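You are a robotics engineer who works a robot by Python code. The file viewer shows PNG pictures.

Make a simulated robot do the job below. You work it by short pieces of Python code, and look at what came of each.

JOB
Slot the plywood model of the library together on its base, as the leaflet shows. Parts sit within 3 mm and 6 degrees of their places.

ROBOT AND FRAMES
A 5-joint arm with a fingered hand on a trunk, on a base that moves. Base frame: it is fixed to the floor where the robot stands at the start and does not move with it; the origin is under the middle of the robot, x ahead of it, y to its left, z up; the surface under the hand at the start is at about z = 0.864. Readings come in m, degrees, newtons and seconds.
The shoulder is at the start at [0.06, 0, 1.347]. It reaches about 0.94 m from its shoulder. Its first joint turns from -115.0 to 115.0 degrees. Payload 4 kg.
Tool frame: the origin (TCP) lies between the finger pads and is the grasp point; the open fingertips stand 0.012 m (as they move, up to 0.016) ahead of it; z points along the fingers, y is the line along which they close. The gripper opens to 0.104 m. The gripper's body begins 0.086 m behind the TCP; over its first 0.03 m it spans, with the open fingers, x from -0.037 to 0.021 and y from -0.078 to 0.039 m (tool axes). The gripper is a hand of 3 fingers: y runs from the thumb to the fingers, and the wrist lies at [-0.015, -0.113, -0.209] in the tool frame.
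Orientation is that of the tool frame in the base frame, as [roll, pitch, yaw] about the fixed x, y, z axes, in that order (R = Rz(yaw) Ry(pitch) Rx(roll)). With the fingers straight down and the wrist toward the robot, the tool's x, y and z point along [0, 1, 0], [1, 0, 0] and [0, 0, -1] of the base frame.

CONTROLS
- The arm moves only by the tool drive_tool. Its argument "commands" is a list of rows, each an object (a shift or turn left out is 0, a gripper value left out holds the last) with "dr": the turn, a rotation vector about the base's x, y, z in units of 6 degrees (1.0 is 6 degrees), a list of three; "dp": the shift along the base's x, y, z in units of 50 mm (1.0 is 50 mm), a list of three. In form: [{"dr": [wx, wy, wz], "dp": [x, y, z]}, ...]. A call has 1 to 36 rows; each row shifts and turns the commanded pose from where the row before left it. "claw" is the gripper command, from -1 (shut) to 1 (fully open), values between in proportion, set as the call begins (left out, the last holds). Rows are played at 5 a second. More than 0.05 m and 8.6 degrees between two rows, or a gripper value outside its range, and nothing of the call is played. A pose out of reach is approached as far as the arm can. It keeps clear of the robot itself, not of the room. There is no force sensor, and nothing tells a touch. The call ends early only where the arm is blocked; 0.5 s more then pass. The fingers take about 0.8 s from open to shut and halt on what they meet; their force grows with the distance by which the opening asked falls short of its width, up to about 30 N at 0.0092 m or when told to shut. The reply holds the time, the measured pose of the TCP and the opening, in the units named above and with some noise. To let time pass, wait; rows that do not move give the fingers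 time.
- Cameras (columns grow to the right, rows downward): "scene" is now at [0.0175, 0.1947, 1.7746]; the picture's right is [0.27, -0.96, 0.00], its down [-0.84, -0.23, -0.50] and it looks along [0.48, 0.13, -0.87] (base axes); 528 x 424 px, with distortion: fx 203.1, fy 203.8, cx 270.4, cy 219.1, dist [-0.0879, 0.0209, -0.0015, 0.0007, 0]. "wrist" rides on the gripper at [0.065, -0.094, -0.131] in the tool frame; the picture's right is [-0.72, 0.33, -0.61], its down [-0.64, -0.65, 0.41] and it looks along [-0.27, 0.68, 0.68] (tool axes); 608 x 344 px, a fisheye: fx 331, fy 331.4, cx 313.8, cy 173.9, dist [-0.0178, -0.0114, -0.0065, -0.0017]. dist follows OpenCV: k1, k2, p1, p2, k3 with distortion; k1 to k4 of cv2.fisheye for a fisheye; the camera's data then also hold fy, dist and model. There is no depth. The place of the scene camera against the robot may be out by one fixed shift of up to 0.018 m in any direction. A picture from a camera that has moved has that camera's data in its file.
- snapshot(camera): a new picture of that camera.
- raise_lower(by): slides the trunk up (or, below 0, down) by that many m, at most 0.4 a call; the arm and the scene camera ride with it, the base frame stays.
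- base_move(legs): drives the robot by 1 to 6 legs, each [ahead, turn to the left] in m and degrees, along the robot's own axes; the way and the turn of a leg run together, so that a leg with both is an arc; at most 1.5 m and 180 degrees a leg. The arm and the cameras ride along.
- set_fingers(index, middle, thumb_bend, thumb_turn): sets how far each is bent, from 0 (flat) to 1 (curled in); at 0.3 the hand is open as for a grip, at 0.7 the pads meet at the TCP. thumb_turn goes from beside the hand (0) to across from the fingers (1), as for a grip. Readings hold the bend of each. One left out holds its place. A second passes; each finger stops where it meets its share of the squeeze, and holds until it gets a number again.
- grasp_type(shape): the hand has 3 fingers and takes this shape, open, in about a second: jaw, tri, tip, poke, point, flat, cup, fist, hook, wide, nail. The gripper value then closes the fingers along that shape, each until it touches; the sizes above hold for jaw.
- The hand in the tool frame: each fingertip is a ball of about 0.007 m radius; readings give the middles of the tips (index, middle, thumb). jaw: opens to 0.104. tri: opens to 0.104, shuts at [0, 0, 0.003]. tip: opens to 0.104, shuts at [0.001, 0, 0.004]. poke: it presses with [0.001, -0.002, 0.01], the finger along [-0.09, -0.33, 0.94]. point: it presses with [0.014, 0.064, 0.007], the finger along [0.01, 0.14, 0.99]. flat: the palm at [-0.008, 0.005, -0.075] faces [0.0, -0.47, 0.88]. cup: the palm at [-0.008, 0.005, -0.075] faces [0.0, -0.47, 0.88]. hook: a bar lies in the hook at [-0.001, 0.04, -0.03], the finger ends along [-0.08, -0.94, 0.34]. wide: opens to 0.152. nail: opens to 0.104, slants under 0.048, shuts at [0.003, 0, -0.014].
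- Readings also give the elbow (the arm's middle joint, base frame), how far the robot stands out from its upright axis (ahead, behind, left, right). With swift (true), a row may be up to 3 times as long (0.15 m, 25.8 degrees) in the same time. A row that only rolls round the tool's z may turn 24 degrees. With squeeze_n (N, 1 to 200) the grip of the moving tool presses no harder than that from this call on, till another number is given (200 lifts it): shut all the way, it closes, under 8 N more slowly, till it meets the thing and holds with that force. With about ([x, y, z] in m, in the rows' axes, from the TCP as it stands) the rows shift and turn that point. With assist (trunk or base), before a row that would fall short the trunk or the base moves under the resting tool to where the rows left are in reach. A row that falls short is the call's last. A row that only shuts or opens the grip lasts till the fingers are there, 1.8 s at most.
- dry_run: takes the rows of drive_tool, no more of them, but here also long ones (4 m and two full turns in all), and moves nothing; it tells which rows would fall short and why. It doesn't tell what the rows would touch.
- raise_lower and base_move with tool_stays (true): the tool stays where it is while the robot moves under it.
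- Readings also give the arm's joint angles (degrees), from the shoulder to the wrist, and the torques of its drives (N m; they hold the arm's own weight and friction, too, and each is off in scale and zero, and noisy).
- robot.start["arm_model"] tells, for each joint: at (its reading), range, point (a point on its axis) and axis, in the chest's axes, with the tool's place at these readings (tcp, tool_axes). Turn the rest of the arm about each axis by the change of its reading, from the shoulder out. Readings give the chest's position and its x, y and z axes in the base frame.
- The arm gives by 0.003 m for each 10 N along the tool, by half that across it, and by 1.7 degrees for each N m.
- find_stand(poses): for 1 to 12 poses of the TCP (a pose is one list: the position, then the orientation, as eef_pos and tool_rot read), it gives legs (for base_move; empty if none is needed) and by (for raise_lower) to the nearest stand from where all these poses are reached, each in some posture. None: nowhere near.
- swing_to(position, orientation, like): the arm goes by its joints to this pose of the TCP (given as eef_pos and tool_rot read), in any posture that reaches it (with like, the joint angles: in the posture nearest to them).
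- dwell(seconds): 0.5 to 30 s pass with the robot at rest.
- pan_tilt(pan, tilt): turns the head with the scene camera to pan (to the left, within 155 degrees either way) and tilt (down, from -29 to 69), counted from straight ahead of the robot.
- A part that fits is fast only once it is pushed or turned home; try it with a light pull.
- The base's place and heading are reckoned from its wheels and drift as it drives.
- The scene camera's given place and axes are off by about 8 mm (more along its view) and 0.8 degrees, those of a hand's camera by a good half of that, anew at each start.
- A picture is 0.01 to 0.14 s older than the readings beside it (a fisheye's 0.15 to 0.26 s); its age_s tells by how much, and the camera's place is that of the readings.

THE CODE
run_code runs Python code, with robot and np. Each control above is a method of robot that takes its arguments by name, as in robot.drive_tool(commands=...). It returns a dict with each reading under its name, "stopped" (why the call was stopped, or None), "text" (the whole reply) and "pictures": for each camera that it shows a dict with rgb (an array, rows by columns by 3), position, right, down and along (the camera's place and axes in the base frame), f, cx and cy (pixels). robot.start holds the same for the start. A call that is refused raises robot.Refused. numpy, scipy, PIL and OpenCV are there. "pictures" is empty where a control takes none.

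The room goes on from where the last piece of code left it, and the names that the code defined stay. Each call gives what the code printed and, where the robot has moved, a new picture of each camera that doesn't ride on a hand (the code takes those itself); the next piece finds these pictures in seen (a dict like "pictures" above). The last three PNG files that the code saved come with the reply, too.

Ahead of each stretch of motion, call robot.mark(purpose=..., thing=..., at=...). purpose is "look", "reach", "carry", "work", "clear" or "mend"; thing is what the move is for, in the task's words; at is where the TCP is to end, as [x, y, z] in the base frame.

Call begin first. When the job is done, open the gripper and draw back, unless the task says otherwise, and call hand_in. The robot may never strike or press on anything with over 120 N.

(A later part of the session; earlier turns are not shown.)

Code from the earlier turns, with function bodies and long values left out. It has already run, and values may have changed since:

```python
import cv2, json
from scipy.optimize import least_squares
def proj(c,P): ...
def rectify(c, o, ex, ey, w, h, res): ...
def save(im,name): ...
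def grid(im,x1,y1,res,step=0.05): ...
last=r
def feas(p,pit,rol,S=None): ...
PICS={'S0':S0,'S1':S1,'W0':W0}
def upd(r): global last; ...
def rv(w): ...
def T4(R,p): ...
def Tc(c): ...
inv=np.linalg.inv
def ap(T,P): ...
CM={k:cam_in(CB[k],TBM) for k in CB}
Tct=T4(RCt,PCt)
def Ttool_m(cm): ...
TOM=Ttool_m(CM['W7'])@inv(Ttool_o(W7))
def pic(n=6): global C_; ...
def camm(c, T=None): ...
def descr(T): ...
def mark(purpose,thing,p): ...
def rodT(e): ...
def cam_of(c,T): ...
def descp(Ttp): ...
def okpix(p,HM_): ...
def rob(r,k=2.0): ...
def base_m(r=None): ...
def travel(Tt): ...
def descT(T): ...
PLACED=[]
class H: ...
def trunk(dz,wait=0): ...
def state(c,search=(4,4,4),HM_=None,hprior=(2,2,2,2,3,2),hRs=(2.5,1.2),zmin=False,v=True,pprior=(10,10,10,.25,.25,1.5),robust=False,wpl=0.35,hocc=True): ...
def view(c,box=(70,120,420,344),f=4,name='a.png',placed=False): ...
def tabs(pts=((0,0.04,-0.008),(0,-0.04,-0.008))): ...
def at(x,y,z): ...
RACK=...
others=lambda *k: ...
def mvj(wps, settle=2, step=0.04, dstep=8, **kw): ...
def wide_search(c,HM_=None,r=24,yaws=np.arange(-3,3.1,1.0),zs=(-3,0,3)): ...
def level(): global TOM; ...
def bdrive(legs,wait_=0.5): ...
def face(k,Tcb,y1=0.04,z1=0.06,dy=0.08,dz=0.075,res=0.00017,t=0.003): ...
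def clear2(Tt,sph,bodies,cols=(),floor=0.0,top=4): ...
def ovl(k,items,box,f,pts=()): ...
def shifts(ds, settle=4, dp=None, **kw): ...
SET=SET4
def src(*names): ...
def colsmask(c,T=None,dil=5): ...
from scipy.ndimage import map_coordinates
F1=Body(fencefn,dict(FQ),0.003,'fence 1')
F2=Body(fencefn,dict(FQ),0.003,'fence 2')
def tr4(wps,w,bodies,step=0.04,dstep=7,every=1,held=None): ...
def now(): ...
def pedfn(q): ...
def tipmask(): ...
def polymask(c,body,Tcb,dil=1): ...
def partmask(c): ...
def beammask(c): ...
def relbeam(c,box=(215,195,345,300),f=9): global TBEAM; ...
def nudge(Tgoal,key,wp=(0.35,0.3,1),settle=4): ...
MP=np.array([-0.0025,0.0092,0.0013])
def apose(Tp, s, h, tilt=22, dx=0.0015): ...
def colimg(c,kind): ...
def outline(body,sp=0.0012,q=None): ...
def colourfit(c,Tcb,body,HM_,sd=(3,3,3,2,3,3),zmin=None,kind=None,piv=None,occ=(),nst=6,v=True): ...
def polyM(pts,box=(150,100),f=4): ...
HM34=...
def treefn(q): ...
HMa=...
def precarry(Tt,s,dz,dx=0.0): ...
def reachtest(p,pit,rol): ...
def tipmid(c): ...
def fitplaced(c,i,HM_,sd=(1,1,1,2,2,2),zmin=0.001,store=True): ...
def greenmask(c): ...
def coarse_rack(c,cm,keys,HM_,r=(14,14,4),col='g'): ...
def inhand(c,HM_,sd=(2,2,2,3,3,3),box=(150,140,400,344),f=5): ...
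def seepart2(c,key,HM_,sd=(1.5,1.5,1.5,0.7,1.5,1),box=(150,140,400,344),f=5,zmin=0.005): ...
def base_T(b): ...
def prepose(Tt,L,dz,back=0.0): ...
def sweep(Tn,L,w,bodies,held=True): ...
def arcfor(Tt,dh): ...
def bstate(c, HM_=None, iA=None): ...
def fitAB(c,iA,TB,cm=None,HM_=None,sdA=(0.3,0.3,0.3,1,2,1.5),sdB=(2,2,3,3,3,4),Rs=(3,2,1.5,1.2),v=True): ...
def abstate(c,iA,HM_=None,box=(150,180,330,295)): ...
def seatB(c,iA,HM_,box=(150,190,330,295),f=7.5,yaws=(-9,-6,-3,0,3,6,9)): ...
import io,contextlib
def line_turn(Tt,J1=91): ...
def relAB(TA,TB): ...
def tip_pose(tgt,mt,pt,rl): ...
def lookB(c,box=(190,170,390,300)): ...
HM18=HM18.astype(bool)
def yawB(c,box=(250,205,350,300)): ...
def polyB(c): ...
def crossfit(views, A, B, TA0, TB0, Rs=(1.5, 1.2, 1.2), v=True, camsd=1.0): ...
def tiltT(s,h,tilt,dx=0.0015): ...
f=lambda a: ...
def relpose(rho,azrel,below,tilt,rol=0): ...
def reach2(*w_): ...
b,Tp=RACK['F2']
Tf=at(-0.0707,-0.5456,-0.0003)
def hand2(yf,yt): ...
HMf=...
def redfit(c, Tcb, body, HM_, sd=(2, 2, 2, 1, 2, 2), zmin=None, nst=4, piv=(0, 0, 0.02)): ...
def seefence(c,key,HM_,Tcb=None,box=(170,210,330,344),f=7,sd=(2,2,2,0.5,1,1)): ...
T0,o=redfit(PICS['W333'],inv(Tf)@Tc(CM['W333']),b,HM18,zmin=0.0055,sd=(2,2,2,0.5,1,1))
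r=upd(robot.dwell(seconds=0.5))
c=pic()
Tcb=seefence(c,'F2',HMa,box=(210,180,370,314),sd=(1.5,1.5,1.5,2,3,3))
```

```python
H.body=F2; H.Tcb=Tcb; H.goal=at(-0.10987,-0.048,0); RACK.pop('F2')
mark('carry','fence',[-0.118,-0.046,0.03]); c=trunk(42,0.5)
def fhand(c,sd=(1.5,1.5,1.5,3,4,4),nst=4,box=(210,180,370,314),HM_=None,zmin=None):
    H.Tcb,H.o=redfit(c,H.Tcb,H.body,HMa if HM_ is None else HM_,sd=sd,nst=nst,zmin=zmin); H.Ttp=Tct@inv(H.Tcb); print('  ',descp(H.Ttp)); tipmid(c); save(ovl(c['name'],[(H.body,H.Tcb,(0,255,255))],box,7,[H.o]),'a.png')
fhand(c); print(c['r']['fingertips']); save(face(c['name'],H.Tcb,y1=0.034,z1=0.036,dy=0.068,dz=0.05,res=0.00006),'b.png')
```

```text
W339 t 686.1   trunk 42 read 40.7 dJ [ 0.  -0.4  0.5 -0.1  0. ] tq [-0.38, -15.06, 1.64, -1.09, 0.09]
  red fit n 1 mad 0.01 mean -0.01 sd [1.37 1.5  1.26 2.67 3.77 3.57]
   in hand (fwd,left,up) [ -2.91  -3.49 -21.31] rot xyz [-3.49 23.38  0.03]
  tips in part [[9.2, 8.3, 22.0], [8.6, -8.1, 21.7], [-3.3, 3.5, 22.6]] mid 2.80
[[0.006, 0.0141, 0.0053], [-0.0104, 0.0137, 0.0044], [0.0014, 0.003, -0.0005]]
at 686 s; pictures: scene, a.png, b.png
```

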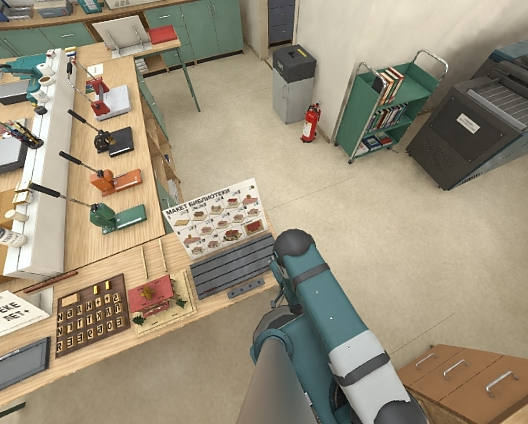

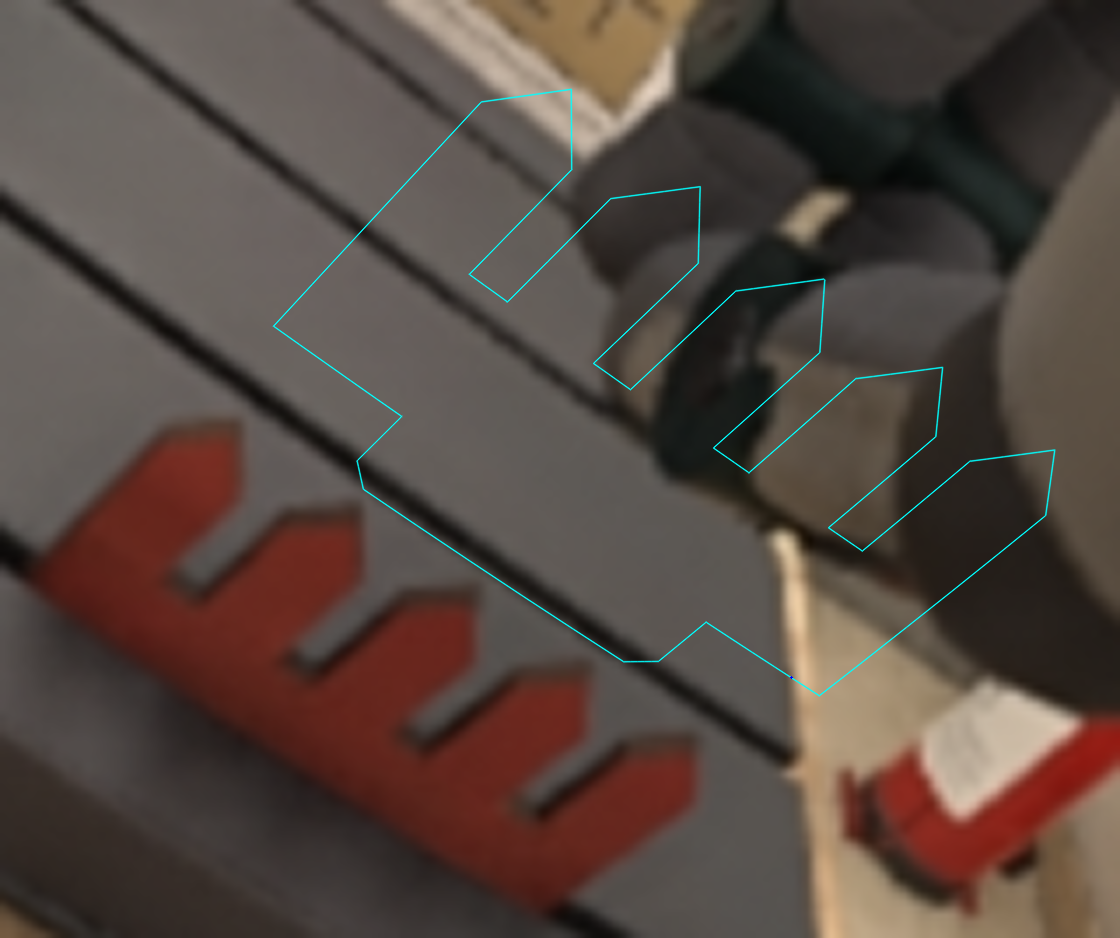

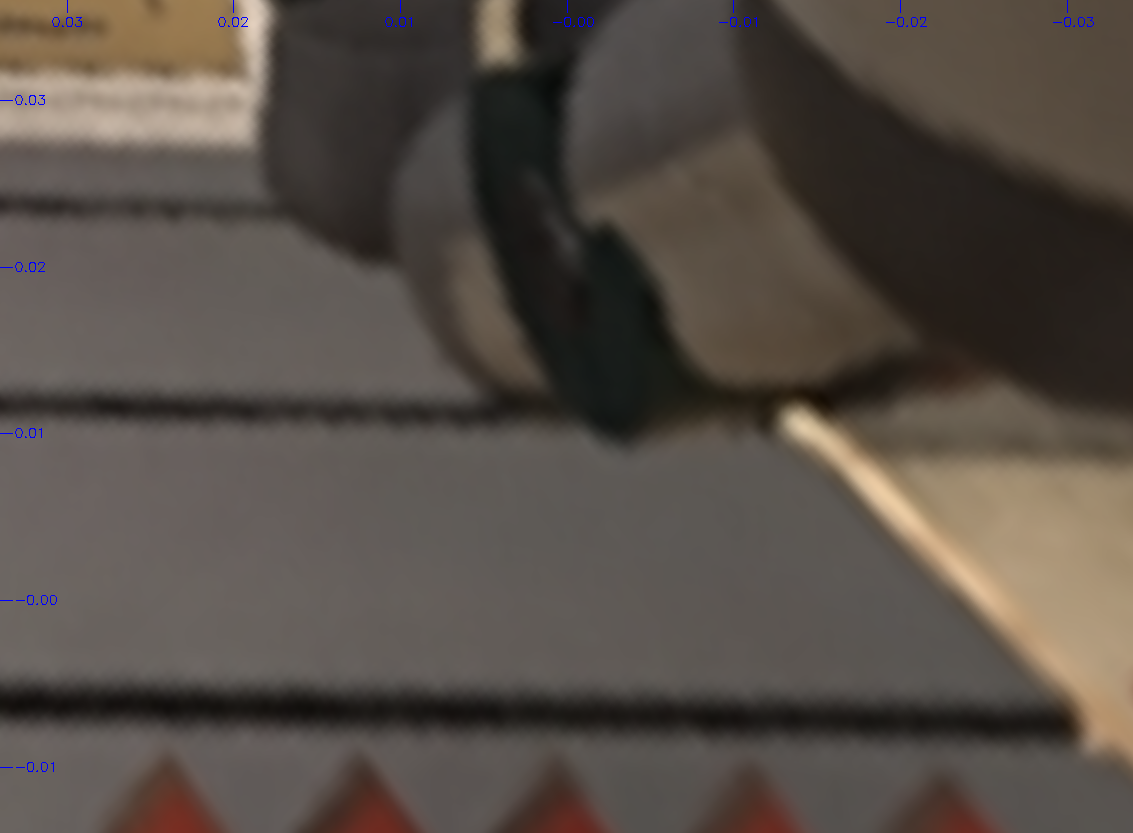

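```python
H.body=None; RACK['F2']=(F2,Tc(camm(PICS['W336']))@inv(Tc(cam_of(PICS['W336'],inv(at(-0.06966,-0.54502,-0.00376))@Tc(camm(PICS['W336']))))))
RACK['F2']=(F2,at(-0.0697,-0.545,-0.0035)); Tcb=seefence(c,'F2',HMa,box=(190,220,350,344),sd=(2,2,2,1,4,2))
c=pic(); Tcb=seefence(c,'F2',HMa,box=(190,220,350,344),sd=(2,2,2,1,4,2)); print(descr(Ttool_m(camm(c))))
# the groove's near and far rim in the same picture
cm=camm(c); zt=RACK['F2'][1][2,3]+0.004
save(grid(rectify(cm,[-0.05,-0.47,zt],[0,-1,0],[-1,0,0],0.12,0.045,0.0001),-0.05,-0.47,0.0001,0.01),'b.png')
```

```text
red fit n 172 mad 0.14 mean 0.08 sd [0.45 0.18 0.35 0.3  0.71 0.42]
   fence 2 p [ -68.36 -546.83   -2.57] rot [-0.89 -6.3  -0.82]
  tips in part [[13.1, 7.6, 60.9], [12.6, -8.8, 60.9], [0.7, 2.9, 61.5]] MP [ 7.1 -1.  62.2] tool p [-1.87  1.48 59.77] yaw -0.23 pit 23.90 a 2.31
  red fit n 172 mad 0.13 mean 0.08 sd [0.43 0.18 0.36 0.31 0.71 0.42]
   fence 2 p [ -68.11 -546.9    -2.62] rot [-0.91 -6.66 -0.96]
  tips in part [[13.2, 7.7, 60.9], [12.7, -8.7, 60.9], [0.8, 2.9, 61.6]] MP [ 7.2 -0.9 62.3] tool p [-1.75  1.53 59.87] yaw -0.10 pit 23.55 a 2.33
p [ -76.75 -544.34   56.61] yaw -0.62 pit 30.21 a 1.36
at 686 s; pictures: a.png, b.png
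```

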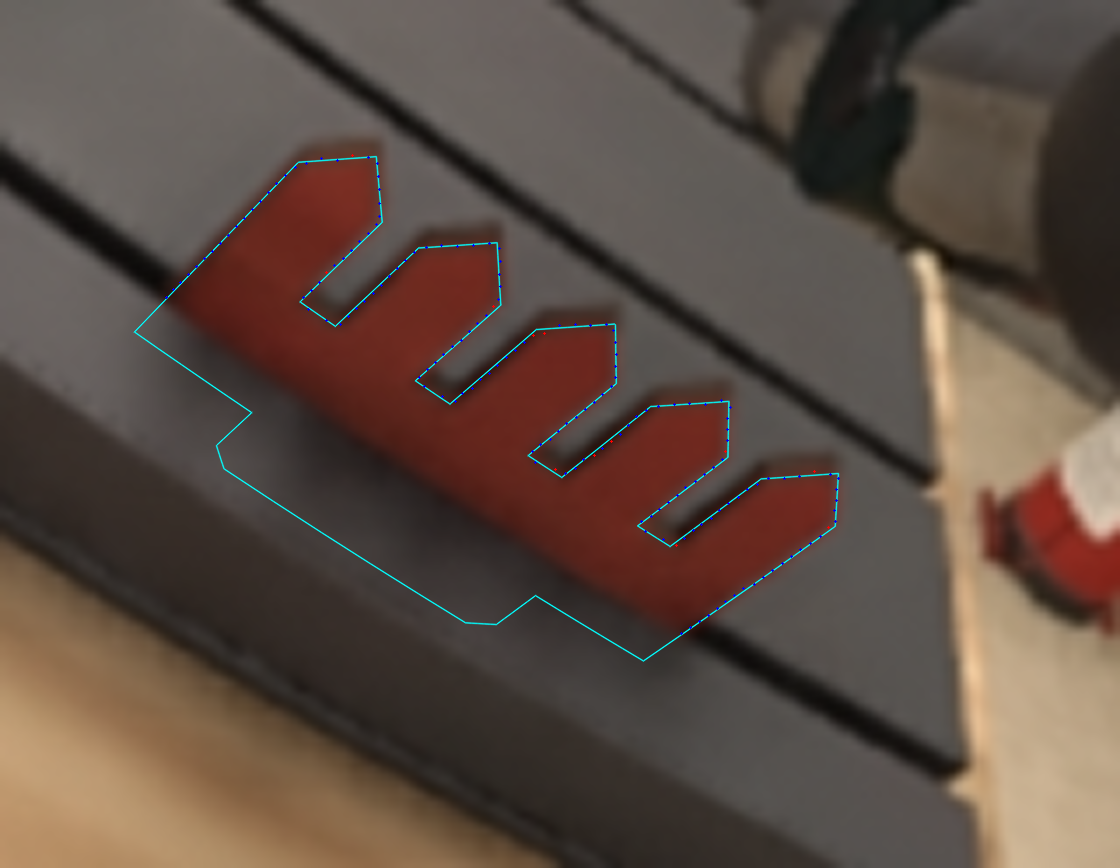

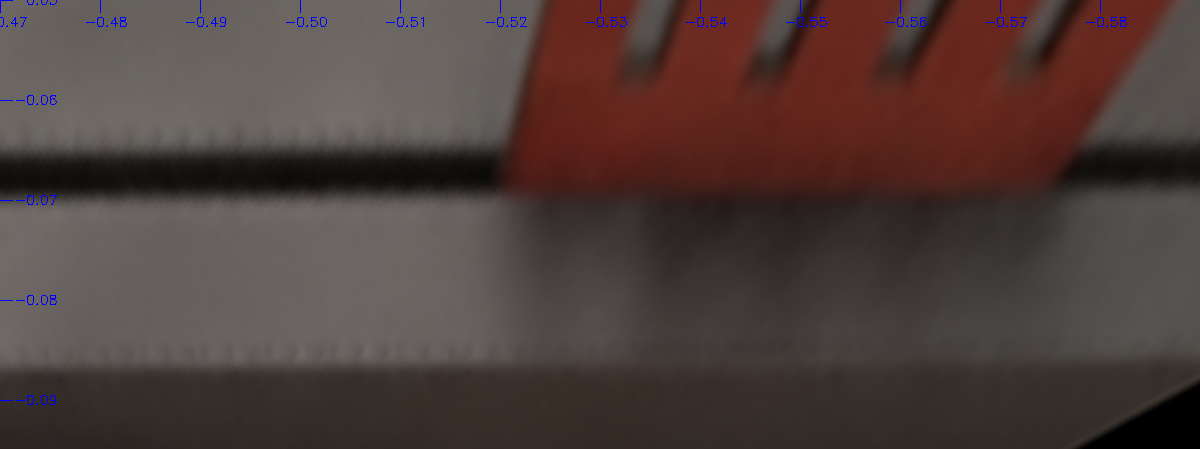

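```python
level(); mark('mend','fence',now()[0]+[0.0027,-0.0005,-0.040]); r=upd(robot.set_fingers(index=0.55,middle=0.55,thumb_bend=0.70))
c=shifts([(-2.5,0,-12),(-2.8,0,-26),(-2.0,0,-36),(0.5,0,-39.5),(2.7,0,-40.0)],settle=3,squeeze_n=16); Tcb=seefence(c,'F2',HMf,box=(210,180,370,314),sd=(1,1,1,1,4,2)); print(descr(Ttool_m(camm(c))),c['r']['fingertips'])
```

```text
W341 t 689.1  tq [-0.29, -15.63, 1.61, -1.07, 0.08]
  red fit n 75 mad 0.23 mean 0.16 sd [0.59 0.23 0.49 0.5  1.54 1.08]
   fence 2 p [ -66.85 -546.81   -3.4 ] rot [-1.44 -7.24 -1.84]
  tips in part [[22.0, 7.8, 28.8], [22.8, -8.7, 27.7], [-10.9, 1.4, 15.9]] MP [ 4.6 -0.4 23.7] tool p [-4.43  1.97 21.4 ] yaw 0.54 pit 22.97 a 2.87
p [ -73.87 -544.13   17.21] yaw -0.58 pit 30.22 a 1.27 [[0.0054, 0.0273, 0.0038], [-0.0111, 0.0274, 0.0042], [-0.0006, -0.0081, 0.0025]]
at 689 s; pictures: scene, a.png
```

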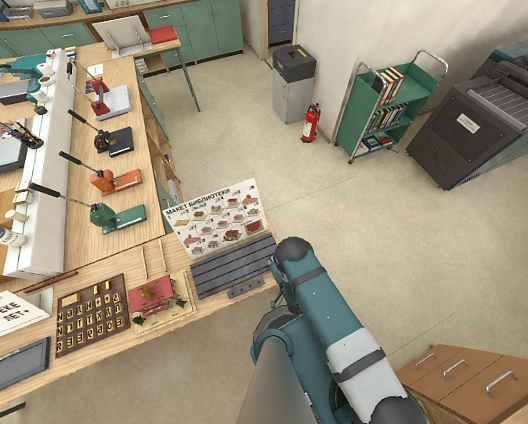

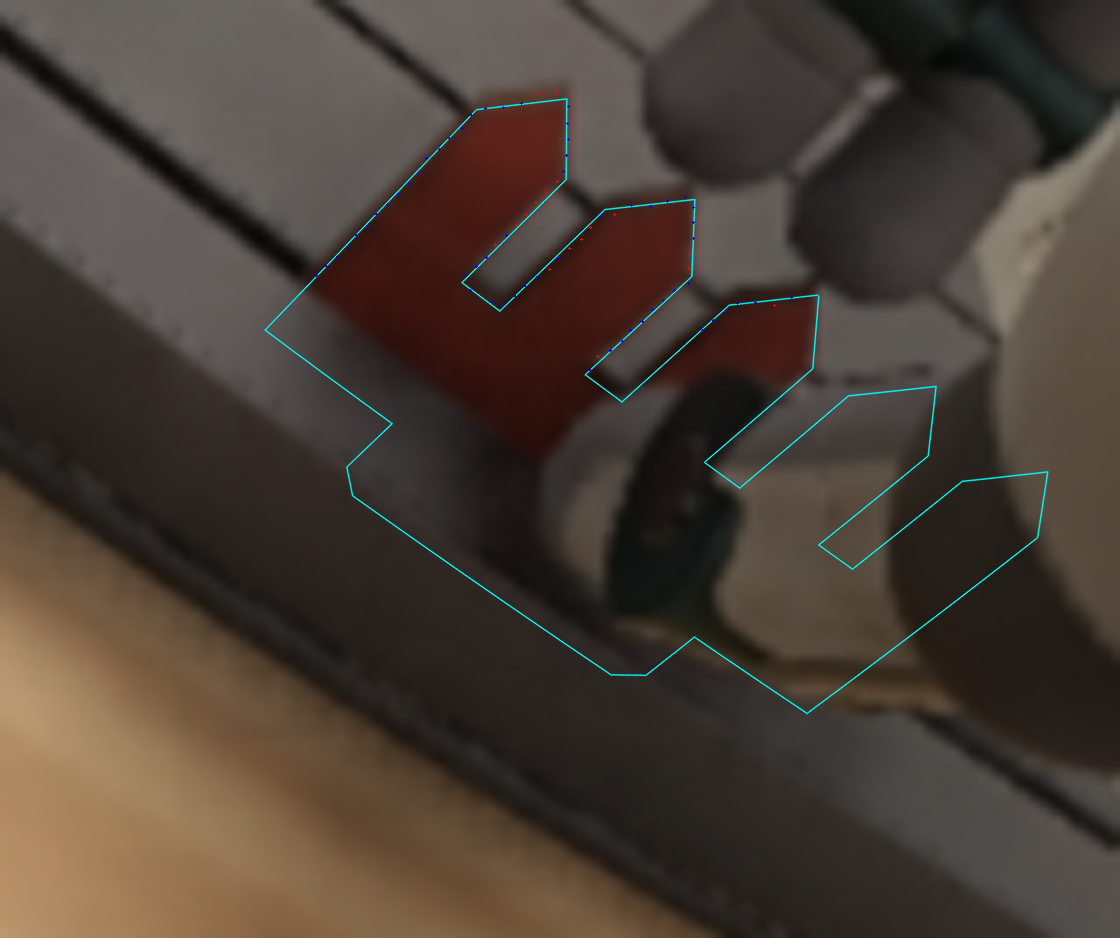

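```python
r=upd(robot.set_fingers(index=0.665,middle=0.66,thumb_bend=0.765)); r=upd(robot.dwell(seconds=0.5)); c=pic(); print(r['time'],r['bend'],r['fingertips'],r['joint torques'])
RACK['F2']=(F2,at(-0.0680,-0.5468,-0.003)); Tcb=seefence(c,'F2',HMa,box=(210,180,370,314),sd=(0.5,1.5,1.0,2,5,2))
```

```text
690.9 [0.64, 0.64, 0.74, 1.0] [[0.0061, 0.0134, 0.0041], [-0.0117, 0.0142, 0.0051], [0.0011, 0.003, -0.0011]] [-0.68, -13.08, -1.21, 2.89, -0.06, -0.33, 0.06]
  red fit n 62 mad 0.18 mean 0.10 sd [0.43 0.16 0.45 0.54 1.66 0.66]
   fence 2 p [ -65.97 -546.73   -4.91] rot [-1.08 -6.88 -2.29]
  tips in part [[8.8, 9.4, 24.8], [10.6, -8.4, 23.5], [-2.6, 3.9, 25.2]] MP [ 4.2  0.5 25.3] tool p [-4.85  2.79 22.97] yaw 1.20 pit 23.39 a 2.47
at 691 s; pictures: scene, a.png
```

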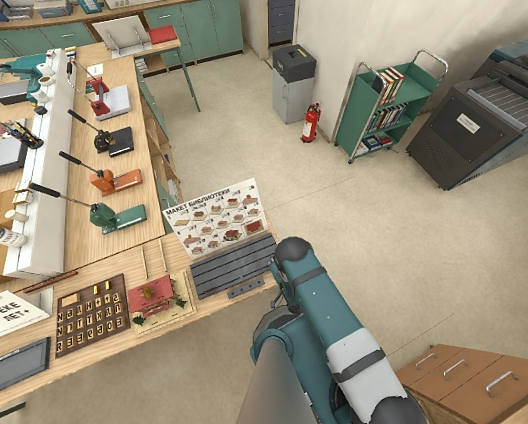

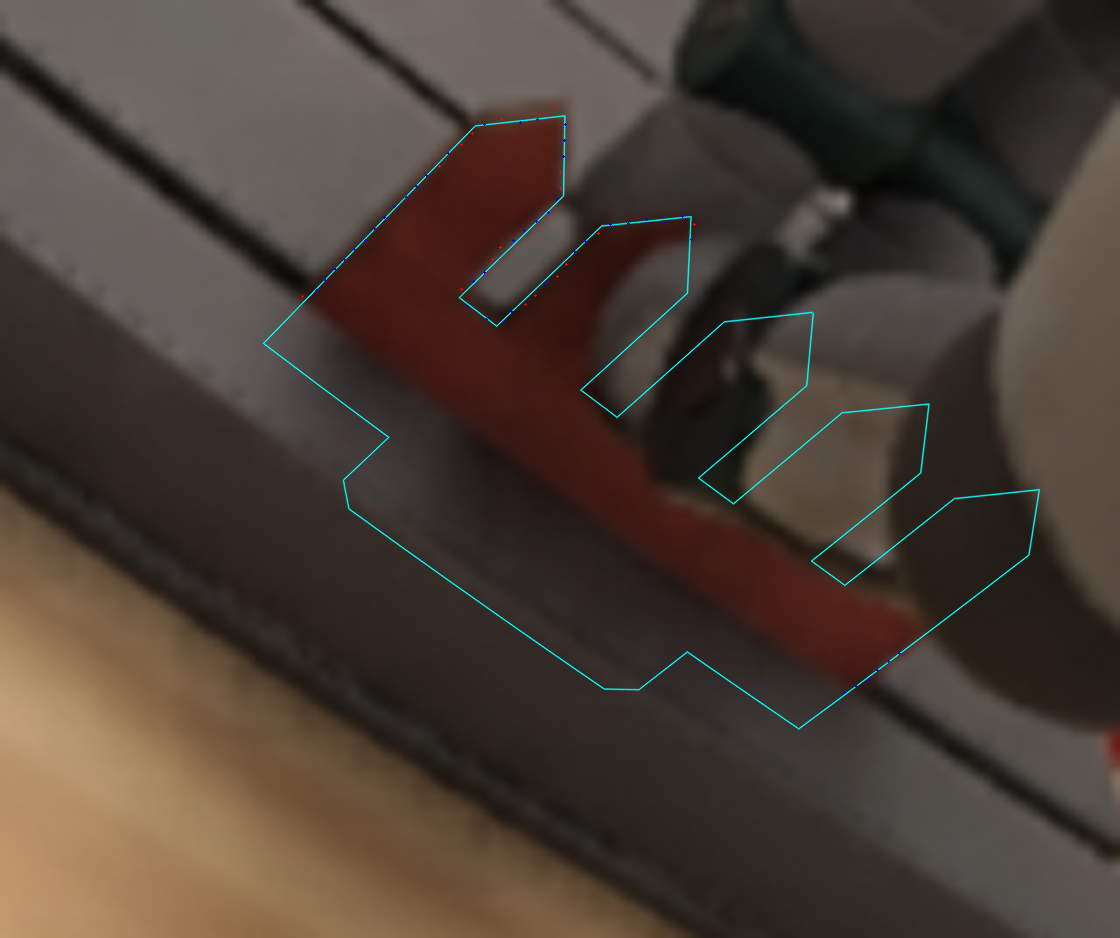

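```python
H.body=F2; H.Tcb=Tcb; mark('carry','fence',[-0.118,-0.046,0.03])
c=shifts([(1.1,0,1.0,-2.5,0),(2.2,0,2.2,-5,0),(2.2,0,6,-5,0)],settle=2); fhand(c,zmin=0.004)
if len(H.o['r'])>40:
    c=trunk(min(32,last['trunk travel left (down, up)'][1]*1e3-4),0.5); fhand(c); print(c['r']['fingertips']); save(face(c['name'],H.Tcb,y1=0.034,z1=0.036,dy=0.068,dz=0.05,res=0.00006),'b.png')
```

```text
W343 t 692.5  tq [0.02, -15.16, 1.35, -1.08, 0.04]
  red fit n 61 mad 0.17 mean 0.08 sd [0.9  0.29 0.88 0.51 1.65 1.  ]
   in hand (fwd,left,up) [ -5.05  -3.35 -22.74] rot xyz [-2.41 22.09 -2.33]
  tips in part [[9.6, 9.1, 24.5], [11.6, -8.6, 23.3], [-1.5, 4.0, 24.9]] mid 4.57
W344 t 693.9   trunk 32 read 30.9 dJ [ 0.1  0.1 -0.1  0.  -0.1] tq [-0.36, -15.61, 1.22, -1.06, 0.09]
  red fit n 126 mad 0.15 mean 0.08 sd [0.5  0.11 0.33 0.21 0.41 0.38]
   in hand (fwd,left,up) [ -5.9   -2.73 -21.59] rot xyz [-3.31 21.14 -6.19]
  tips in part [[10.6, 9.3, 23.6], [12.7, -7.9, 22.5], [-1.0, 4.9, 24.5]] mid 5.33
[[0.0061, 0.0134, 0.0041], [-0.0112, 0.0133, 0.0046], [0.0031, 0.0025, -0.0012]]
at 694 s; pictures: scene, a.png, b.png
```

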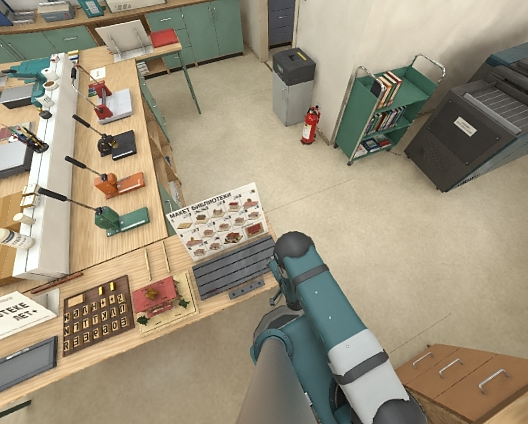

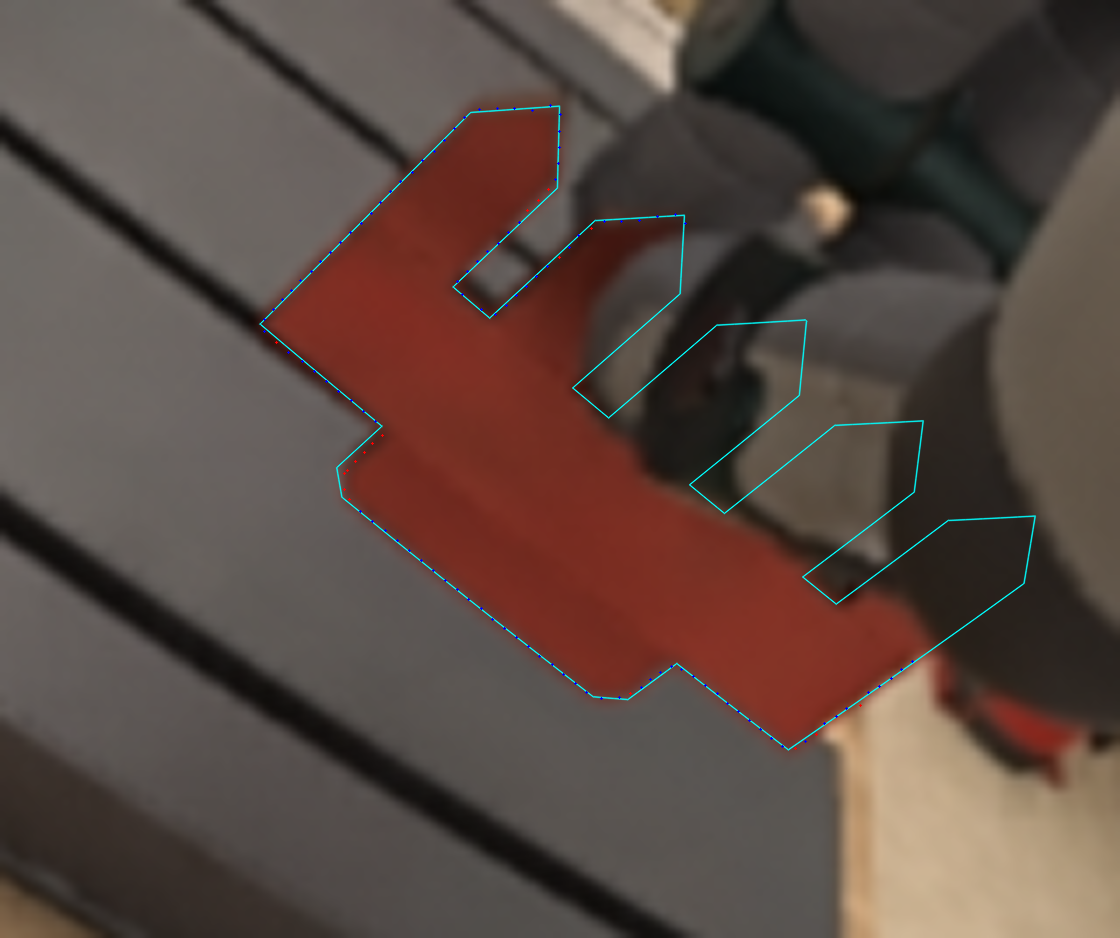

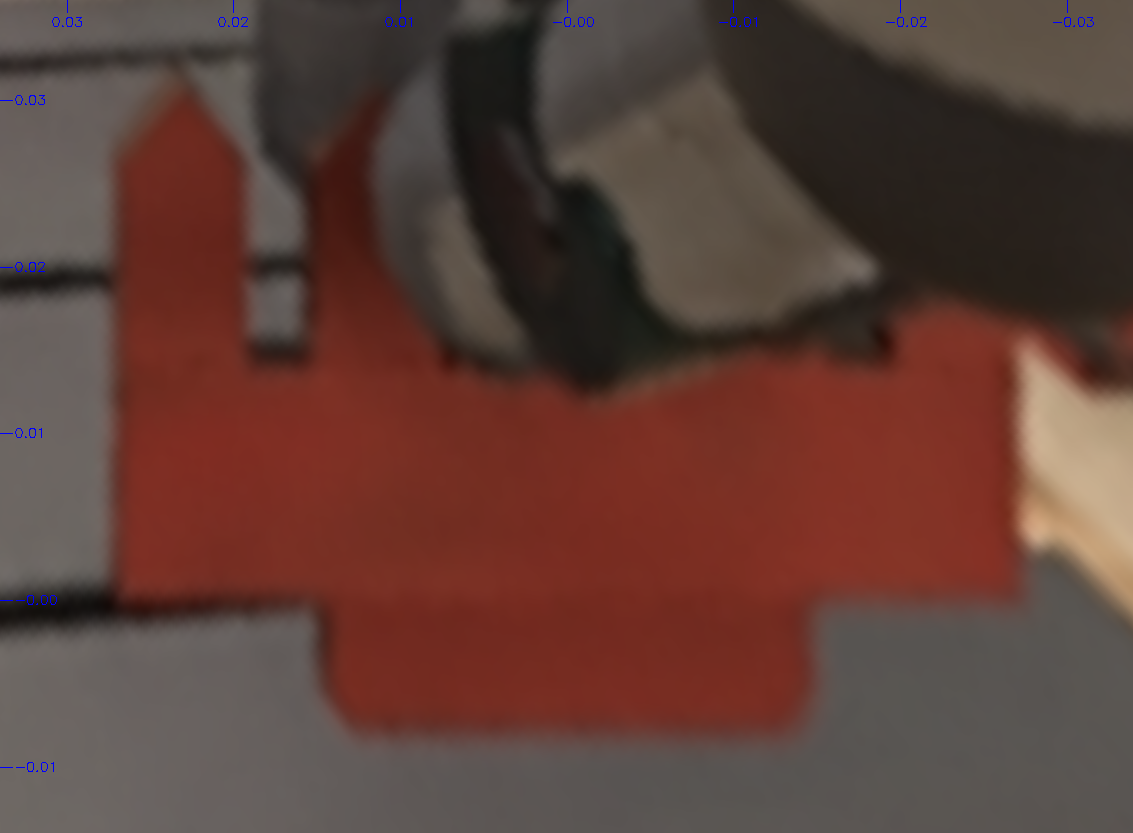

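```python
def scaleTcb(Tcb,k):
    T=Tcb.copy(); T[:3,3]=(Tcb[:3,3]-[-0.0015,0,0])*k+[-0.0015,0,0]; return T
Ts=scaleTcb(H.Tcb,1.0187); save(face(c['name'],Ts,y1=0.034,z1=0.036,dy=0.068,dz=0.05,res=0.00005),'b.png')
T00=H.Tcb.copy()
for q in (dict(p=11.75,w=4,zs=26.5,H=31.6,zr=14.3,tl=8),dict(p=11.75,w=4,zs=27,H=32,zr=14.4,tl=8),dict(p=11.75,w=4,zs=26,H=32,zr=14,tl=8),dict(p=12,w=4,zs=27,H=32,zr=14.5,tl=8),dict(p=11.5,w=4,zs=26,H=31,zr=14,tl=8)):
    F2.q=q; k=(2*q['p']+q['w'])/27; Tb,o=redfit(c,scaleTcb(T00,k),F2,HMa,sd=(3,3,3,3,4,4),nst=0); Tt=Tct@inv(Tb); P=ap(inv(Tt),np.array(c['r']['fingertips']))*1e3; print(q,'rms %.3f'%np.sqrt(np.mean(np.minimum(o['r']**2,0.5))),descp(Tt),'mid %.2f'%((P[:2,0].mean()+P[2,0])/2))
```

```text
red fit n 130 mad 0.15 mean 0.03 sd [0.51 0.12 0.35 0.2  0.41 0.37]
{'p': 11.75, 'w': 4, 'zs': 26.5, 'H': 31.6, 'zr': 14.3, 'tl': 8} rms 0.221 in hand (fwd,left,up) [ -4.53  -3.91 -24.1 ] rot xyz [-3.27 21.49 -6.12] mid 2.88
  red fit n 129 mad 0.15 mean 0.03 sd [0.52 0.12 0.36 0.2  0.41 0.36]
{'p': 11.75, 'w': 4, 'zs': 27, 'H': 32, 'zr': 14.4, 'tl': 8} rms 0.231 in hand (fwd,left,up) [ -4.39  -4.03 -24.41] rot xyz [-3.53 20.72 -6.28] mid 2.96
  red fit n 129 mad 0.15 mean 0.02 sd [0.53 0.13 0.37 0.2  0.45 0.38]
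{'p': 11.75, 'w': 4, 'zs': 26, 'H': 32, 'zr': 14, 'tl': 8} rms 0.243 in hand (fwd,left,up) [ -4.51  -3.93 -24.09] rot xyz [-3.28 21.98 -6.21] mid 2.64
  red fit n 129 mad 0.14 mean -0.02 sd [0.52 0.12 0.36 0.19 0.41 0.36]
{'p': 12, 'w': 4, 'zs': 27, 'H': 32, 'zr': 14.5, 'tl': 8} rms 0.207 in hand (fwd,left,up) [ -3.34  -4.89 -26.29] rot xyz [-2.98 21.93 -5.88] mid 0.68
  red fit n 126 mad 0.15 mean 0.09 sd [0.52 0.12 0.36 0.22 0.42 0.38]
{'p': 11.5, 'w': 4, 'zs': 26, 'H': 31, 'zr': 14, 'tl': 8} rms 0.277 in hand (fwd,left,up) [ -5.95  -2.7  -21.51] rot xyz [-3.28 21.09 -6.15] mid 5.43
at 694 s; pictures: b.png
```

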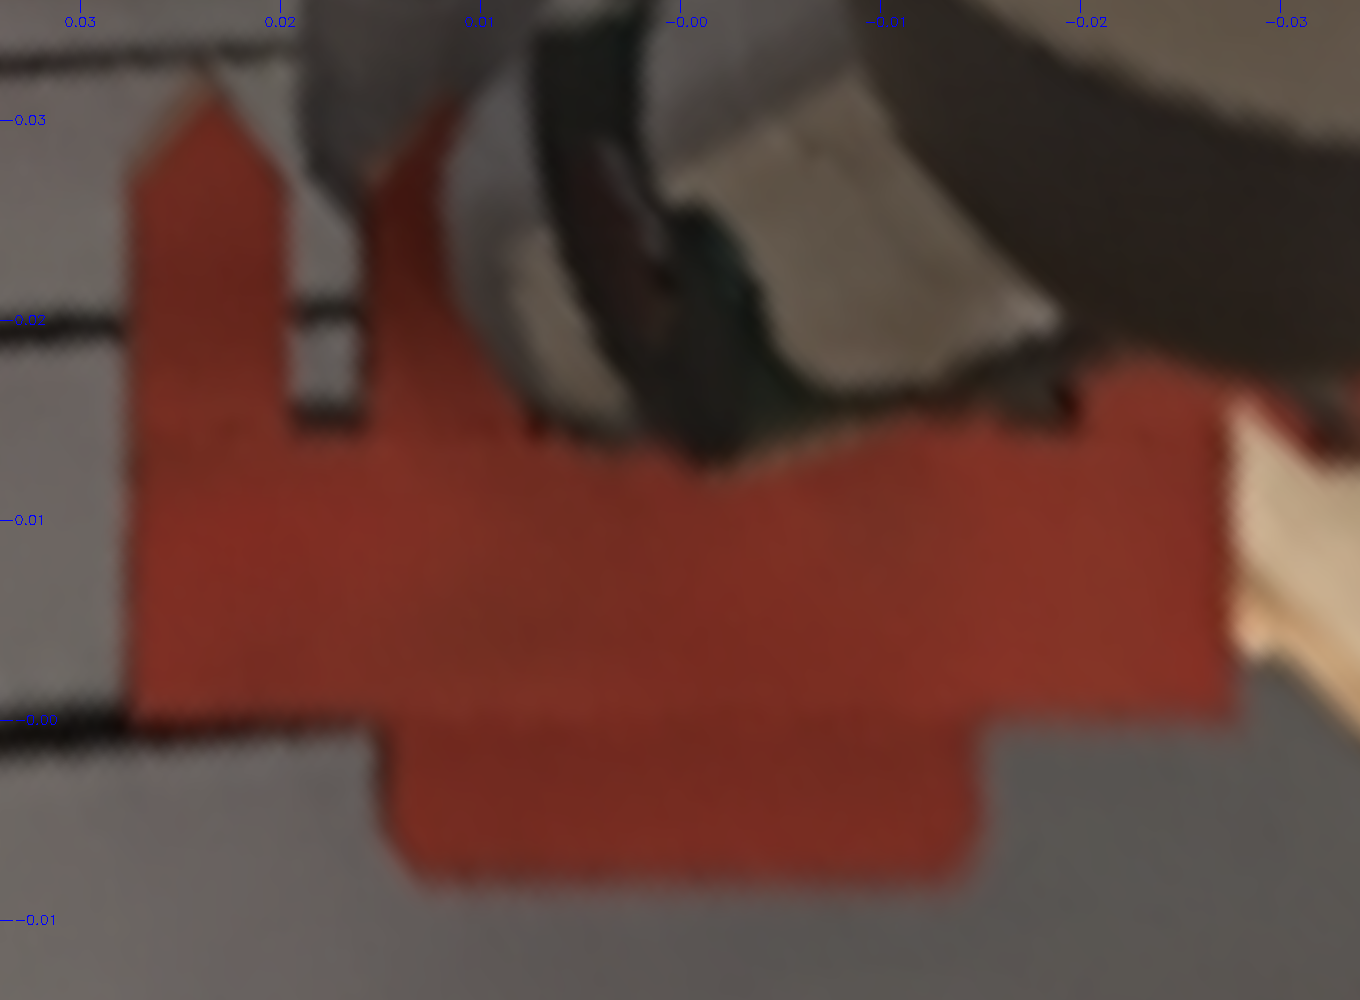

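```python
qA=dict(p=11.75,w=4,zs=26.5,H=31.6,zr=14.3,tl=8); qB=dict(p=12,w=4,zs=27,H=32,zr=14.5,tl=8); F2.q=qB
def camin(k,T0,M,sd=(4,4,4,1,3,1)):
    with contextlib.redirect_stdout(io.StringIO()):
        Tb,o=redfit(PICS[k],T0,F2,M,sd=sd,zmin=0.0055,nst=3); Tb,o=redfit(PICS[k],Tb,F2,M,sd=(6,6,6,1,1.5,1),zmin=0.0055,nst=0)
    return Tb,o
def pairscale(k0,k1,D,M0,M1,Tf0):
    # both views share one rotation; find the fence's scale from the known shift D between them
    c0,c1=PICS[k0],PICS[k1]; Ta=Tc(CM[k0]); Tb0,o0=camin(k0,inv(Tf0)@Ta,M0); R_=Tb0[:3,:3]@Ta[:3,:3].T; T1=Tb0.copy(); T1[:3,3]+=R_@D
    Tb1,o1=redfit(c1,T1,F2,M1,sd=(4,4,4,0.1,0.1,0.1),zmin=0.0055,nst=2); Tb1,o1=redfit(c1,Tb1,F2,M1,sd=(6,6,6,0.05,0.05,0.05),zmin=0.0055,nst=0); d=R_.T@(Tb1[:3,3]-Tb0[:3,3]); print(k0,k1,'seen',(d*1e3).round(2),'true',(np.array(D)*1e3).round(1)); 
pairscale('W295','W296',np.array([0,0,-0.0416]),HM34,HM34,at(-0.073,-0.545,0))
cm=CM['W286']; img=rectify(cm,[-0.10,-0.025,0],[0,-1,0],[-1,0,0],0.046,0.02,0.00004); g=img.astype(float).mean(2); prof=g[225:270].mean(0); yy=-25-np.arange(len(prof))*0.04; hv=(np.median(prof[:100])+prof.min())/2; k=np.where(prof<hv)[0]; print('slot',yy[k[0]],yy[k[-1]],yy[k[0]]-yy[k[-1]])
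img2=rectify(cm,[-0.07,-0.085,0],[0,-1,0],[-1,0,0],0.026,0.016,0.00004); g=img2.astype(float).mean(2); prof=g[205:230].mean(0); yy=-85-np.arange(len(prof))*0.04; hv=(np.median(prof[:60])+prof.min())/2; k=np.where(prof<hv)[0]; print('tree slot',yy[k[0]],yy[k[-1]],yy[k[0]]-yy[k[-1]])
save(img,'a.png')
F2.q=qB; Tb,o=redfit(c,scaleTcb(T00,28/27),F2,HMa,sd=(3,3,3,3,4,4),nst=0); im=rectify(cam_of(c,Tb),[-0.0015,0.034,0.036],[0,-1,0],[0,0,-1],0.068,0.05,0.00004).astype(float); red=im[...,0]-0.5*(im[...,1]+im[...,2])
for z in (22,17.5,8,3,-3):
    pr_=red[int((36-z-1)/0.04):int((36-z+1)/0.04)].mean(0); g=np.gradient(cv2.GaussianBlur(pr_[None],(0,0),3)[0]); from scipy.signal import find_peaks; pk=find_peaks(np.abs(g),height=0.35*np.abs(g).max(),distance=40)[0]; print(z,(34-pk*0.04).round(2))
```

```text
red fit n 153 mad 0.17 mean 0.10 sd [0.26 0.72 0.54 0.1  0.09 0.09]
  red fit n 154 mad 0.17 mean 0.09 sd [0.21 0.58 0.44 0.05 0.05 0.05]
W295 W296 seen [  0.68  -0.58 -41.  ] true [  0.    0.  -41.6]
slot -33.0 -63.32 30.32
tree slot -89.52 -105.56 16.040000000000006
  red fit n 129 mad 0.14 mean -0.02 sd [0.52 0.12 0.36 0.19 0.41 0.36]
22 [28.04 19.88 15.88 11.64]
17.5 [ 28.04  19.84  16.04   9.36 -20.12]
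8 [ 28.12 -28.24]
3 [ 28.08 -27.96]
-3 [ 15.   -15.08]
at 694 s; pictures: a.png
```

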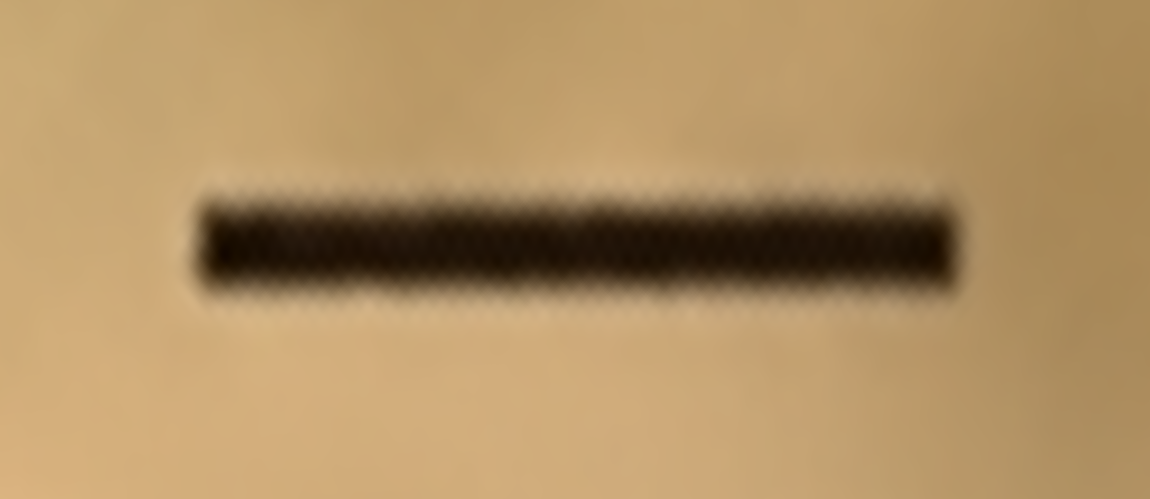

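```python
F1.q=dict(qB); F2.q=dict(qB); H.Tcb=Tb; fhand(c,nst=0,sd=(3,3,3,3,4,4)); RACK.pop('F2',None); level()
bm=[x for x in PLACED if x[0].name=='beam'][0]; o=bm[0].geo()[0]; print(descT(bm[1]),(ap(bm[1],np.c_[np.zeros(len(o)),o])*1e3).round(1).tolist(),bm[0].t)
Ry=lambda a:T4(rv(np.radians([0,a,0])),[0,0,0])
for lean in (0,-3,-5):
    G=H.goal@at(0,0,-0.003)@Ry(lean)@at(0,0,0.003); Tt=G@inv(H.Ttp); print(lean,descr(Tt),[[clear2(at(0,0,dz)@Tt,hand2(yf,0.003),PLACED,SET,top=1)[0] for dz in (0,0.01,0.02)] for yf in (0.0135,0.0175)])
s=travel(Tt); print(base_m(),now())
```

```text
red fit n 129 mad 0.14 mean -0.01 sd [0.52 0.13 0.35 0.19 0.41 0.36]
   in hand (fwd,left,up) [ -3.35  -4.88 -26.27] rot xyz [-2.97 21.93 -5.87]
  tips in part [[6.1, 10.9, 27.2], [8.0, -6.3, 26.1], [-5.6, 6.5, 27.9]] mid 0.70
p [-69.48  -1.15  64.3 ] rot [ 0.52 90.19  0.06] [[-84.8, -59.1, 64.0], [-84.2, 56.9, 64.7], [-54.1, 56.8, 64.6], [-54.7, -59.2, 63.9]] 0.006
0 p [-117.03  -44.68   25.74] yaw 5.57 pit 22.04 a 1.93 [[(-0.8, 'beam', 'middle'), (1.4, 'beam', 'middle'), (4.6, 'beam', 'middle')], [(-3.0, 'beam', 'middle'), (-0.5, 'beam', 'middle'), (1.9, 'beam', 'middle')]]
-3 p [-118.52  -44.68   25.33] yaw 5.70 pit 25.02 a 1.61 [[(2.8, 'beam', 'middle'), (4.8, 'beam', 'middle'), (7.3, 'beam', 'middle')], [(0.7, 'beam', 'middle'), (2.9, 'beam', 'middle'), (4.7, 'beam', 'middle')]]
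-5 p [-119.51  -44.68   25.01] yaw 5.79 pit 27.01 a 1.38 [[(5.3, 'beam', 'middle'), (7.0, 'beam', 'middle'), (9.1, 'beam', 'middle')], [(3.2, 'beam', 'middle'), (5.2, 'beam', 'middle'), (6.5, 'beam', 'middle')]]
travel -0.4506 wrist radial 0.237 azimuth 7.02
(np.float64(-0.5152192086028176), np.float64(-0.5027071249094368), np.float64(-85.21092995276)) (array([-0.0723, -0.5436,  0.0537]), np.float64(25.160256952757933), np.float64(1.1578197340796232))
at 694 s; pictures: a.png
```

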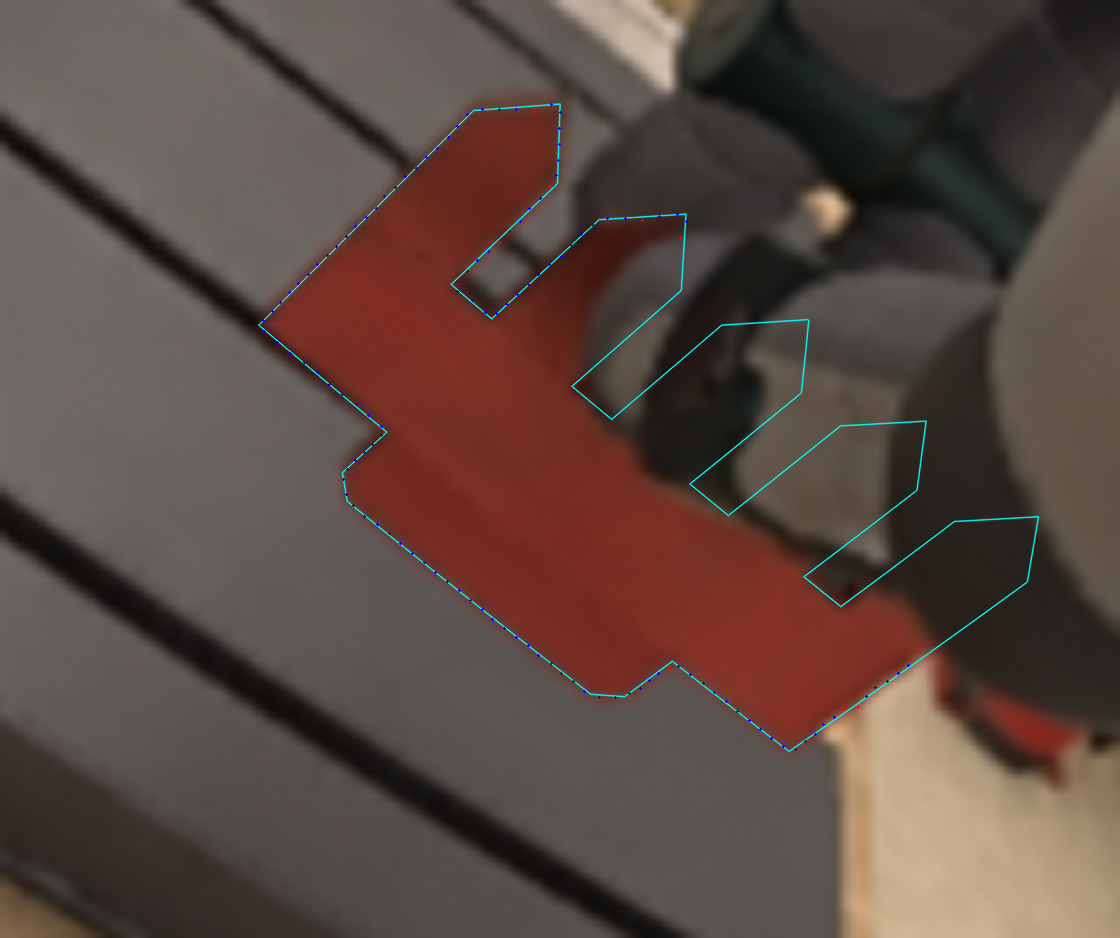

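```python
G=H.goal@at(0,0,-0.003)@Ry(-5)@at(0,0,0.003); Tt=G@inv(H.Ttp); s=travel(Tt); p,pt,rl=precarry(Tt,s,0.04,dx=-0.035); print(p,pt,rl)
wps=[(now()[0]+[-0.008,0.005,0.012],now()[1],now()[2]),(p,pt,rl)]
rows=tr4(wps,0.014,others(),held=H.body); Tn=TOM@T4(feas(ap(inv(TOM),p),pt,rl),ap(inv(TOM),p)); sweep(Tn,[[s,0]],0.014,others())
mark('carry','fence',Tt[:3,3]); c=mvj(wps,settle=0,dstep=7); c=bdrive([[s,0]])
def fstate(c,wide=False,zmin=None,sd=(1,1,1,1.5,2,2),nst=2,HM_=None):
    HM_=HMa if HM_ is None else HM_; level(); Bd=H.body; H.Tcb,H.o=redfit(c,H.Tcb,Bd,HM_,sd=sd,nst=nst,zmin=zmin); H.Ttp=Tct@inv(H.Tcb); msk=partmask(c); H.body=None
    try:
        if wide: wide_search(c,HM_|msk|colsmask(c,dil=15),r=12); level()
        cm=state(c,search=(3,3,3),HM_=HM_|msk|(colsmask(c)&~beammask(c)),pprior=(10,10,10,.4,.4,1.5))
    finally: H.body=Bd
    H.T=Tc(cm)@inv(H.Tcb); print('  ',descp(H.Ttp),' PART vs goal',descT(T4(H.T[:3,:3]@H.goal[:3,:3].T,H.T[:3,3]-H.goal[:3,3]))); tipmid(c); return tabs(FP)
FP=((0,0.014,-0.008),(0,-0.014,-0.008))
fstate(c,wide=True); view(c,box=(60,100,400,344),f=4,name='b.png',placed=True)
```

```text
travel -0.4506 wrist radial 0.237 azimuth 7.02
[-0.1169 -0.4937  0.065 ] 27.021556477479002 1.901740267351633
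0 p [ -80.27 -538.62   65.72] yaw 0.05 pit 25.15 a 1.13 wd 0.448 [(45.4, 'floor', 'thumb')] [(27.4, 'floor', 'part')]
1 p [ -98.58 -516.14   65.36] yaw 2.85 pit 26.07 a 1.52 wd 0.441 [(44.9, 'floor', 'thumb')] [(27.2, 'floor', 'part')]
2 p [-116.89 -493.67   65.01] yaw 5.89 pit 27.00 a 1.92 wd 0.436 [(44.3, 'floor', 'thumb')] [(26.9, 'floor', 'part')]
every row is in reach
  sweep (30.4, 'floor', 'part') leaflet 0.255
W345 t 695.7   open 0.0 J [-93.0, 92.6, 115.7, -92.3, 2.0]
W346 t 698.8   base [ -0.5153  -0.5025 -85.2109] -> [ -0.5517  -0.0519 -85.1947]
  red fit n 128 mad 0.17 mean 0.05 sd [0.44 0.1  0.31 0.2  0.39 0.35]
  wide 300 405 2.0 [-3. -3. -3.]
  base [ -0.5517  -0.0519 -85.1947] -> [ -0.5579  -0.0475 -85.6405]
  scene plate:88/0.08 front wall:121/0.17 back wall:14/0.75 side wall L:92/0.17 side wall R:2/1.63 roof:169/0.13 dome A:77/0.58 dome B:61/0.30 beam:144/0.36 pediment:53/0.83 tree A1:84/0.35 tree A2:12/0.59 tree B2:98/0.39 tree B1:5/1.04 e [-2.39 -0.71  0.1  -0.4   0.67 -0.25] sd [0.23 0.19 0.15 0.1  0.1  0.14]
  tool p [-156.93  -39.26   72.63] yaw 5.56 pit 27.50 a 2.40  vis-read [ 0.7 -0.5 -1.2]
   in hand (fwd,left,up) [ -3.12  -5.03 -26.33] rot xyz [-3.43 20.26 -6.74]  PART vs goal p [-37.25   5.75  47.67] rot [ 0.81 -7.05 -0.8 ]
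  tips in part [[6.4, 11.0, 27.0], [8.6, -6.1, 25.8], [-5.2, 6.5, 28.0]] mid 1.16
   keys [[-36.09, 5.85, 47.94], [-36.45, 5.86, 47.52]]
at 699 s; pictures: scene, b.png
```

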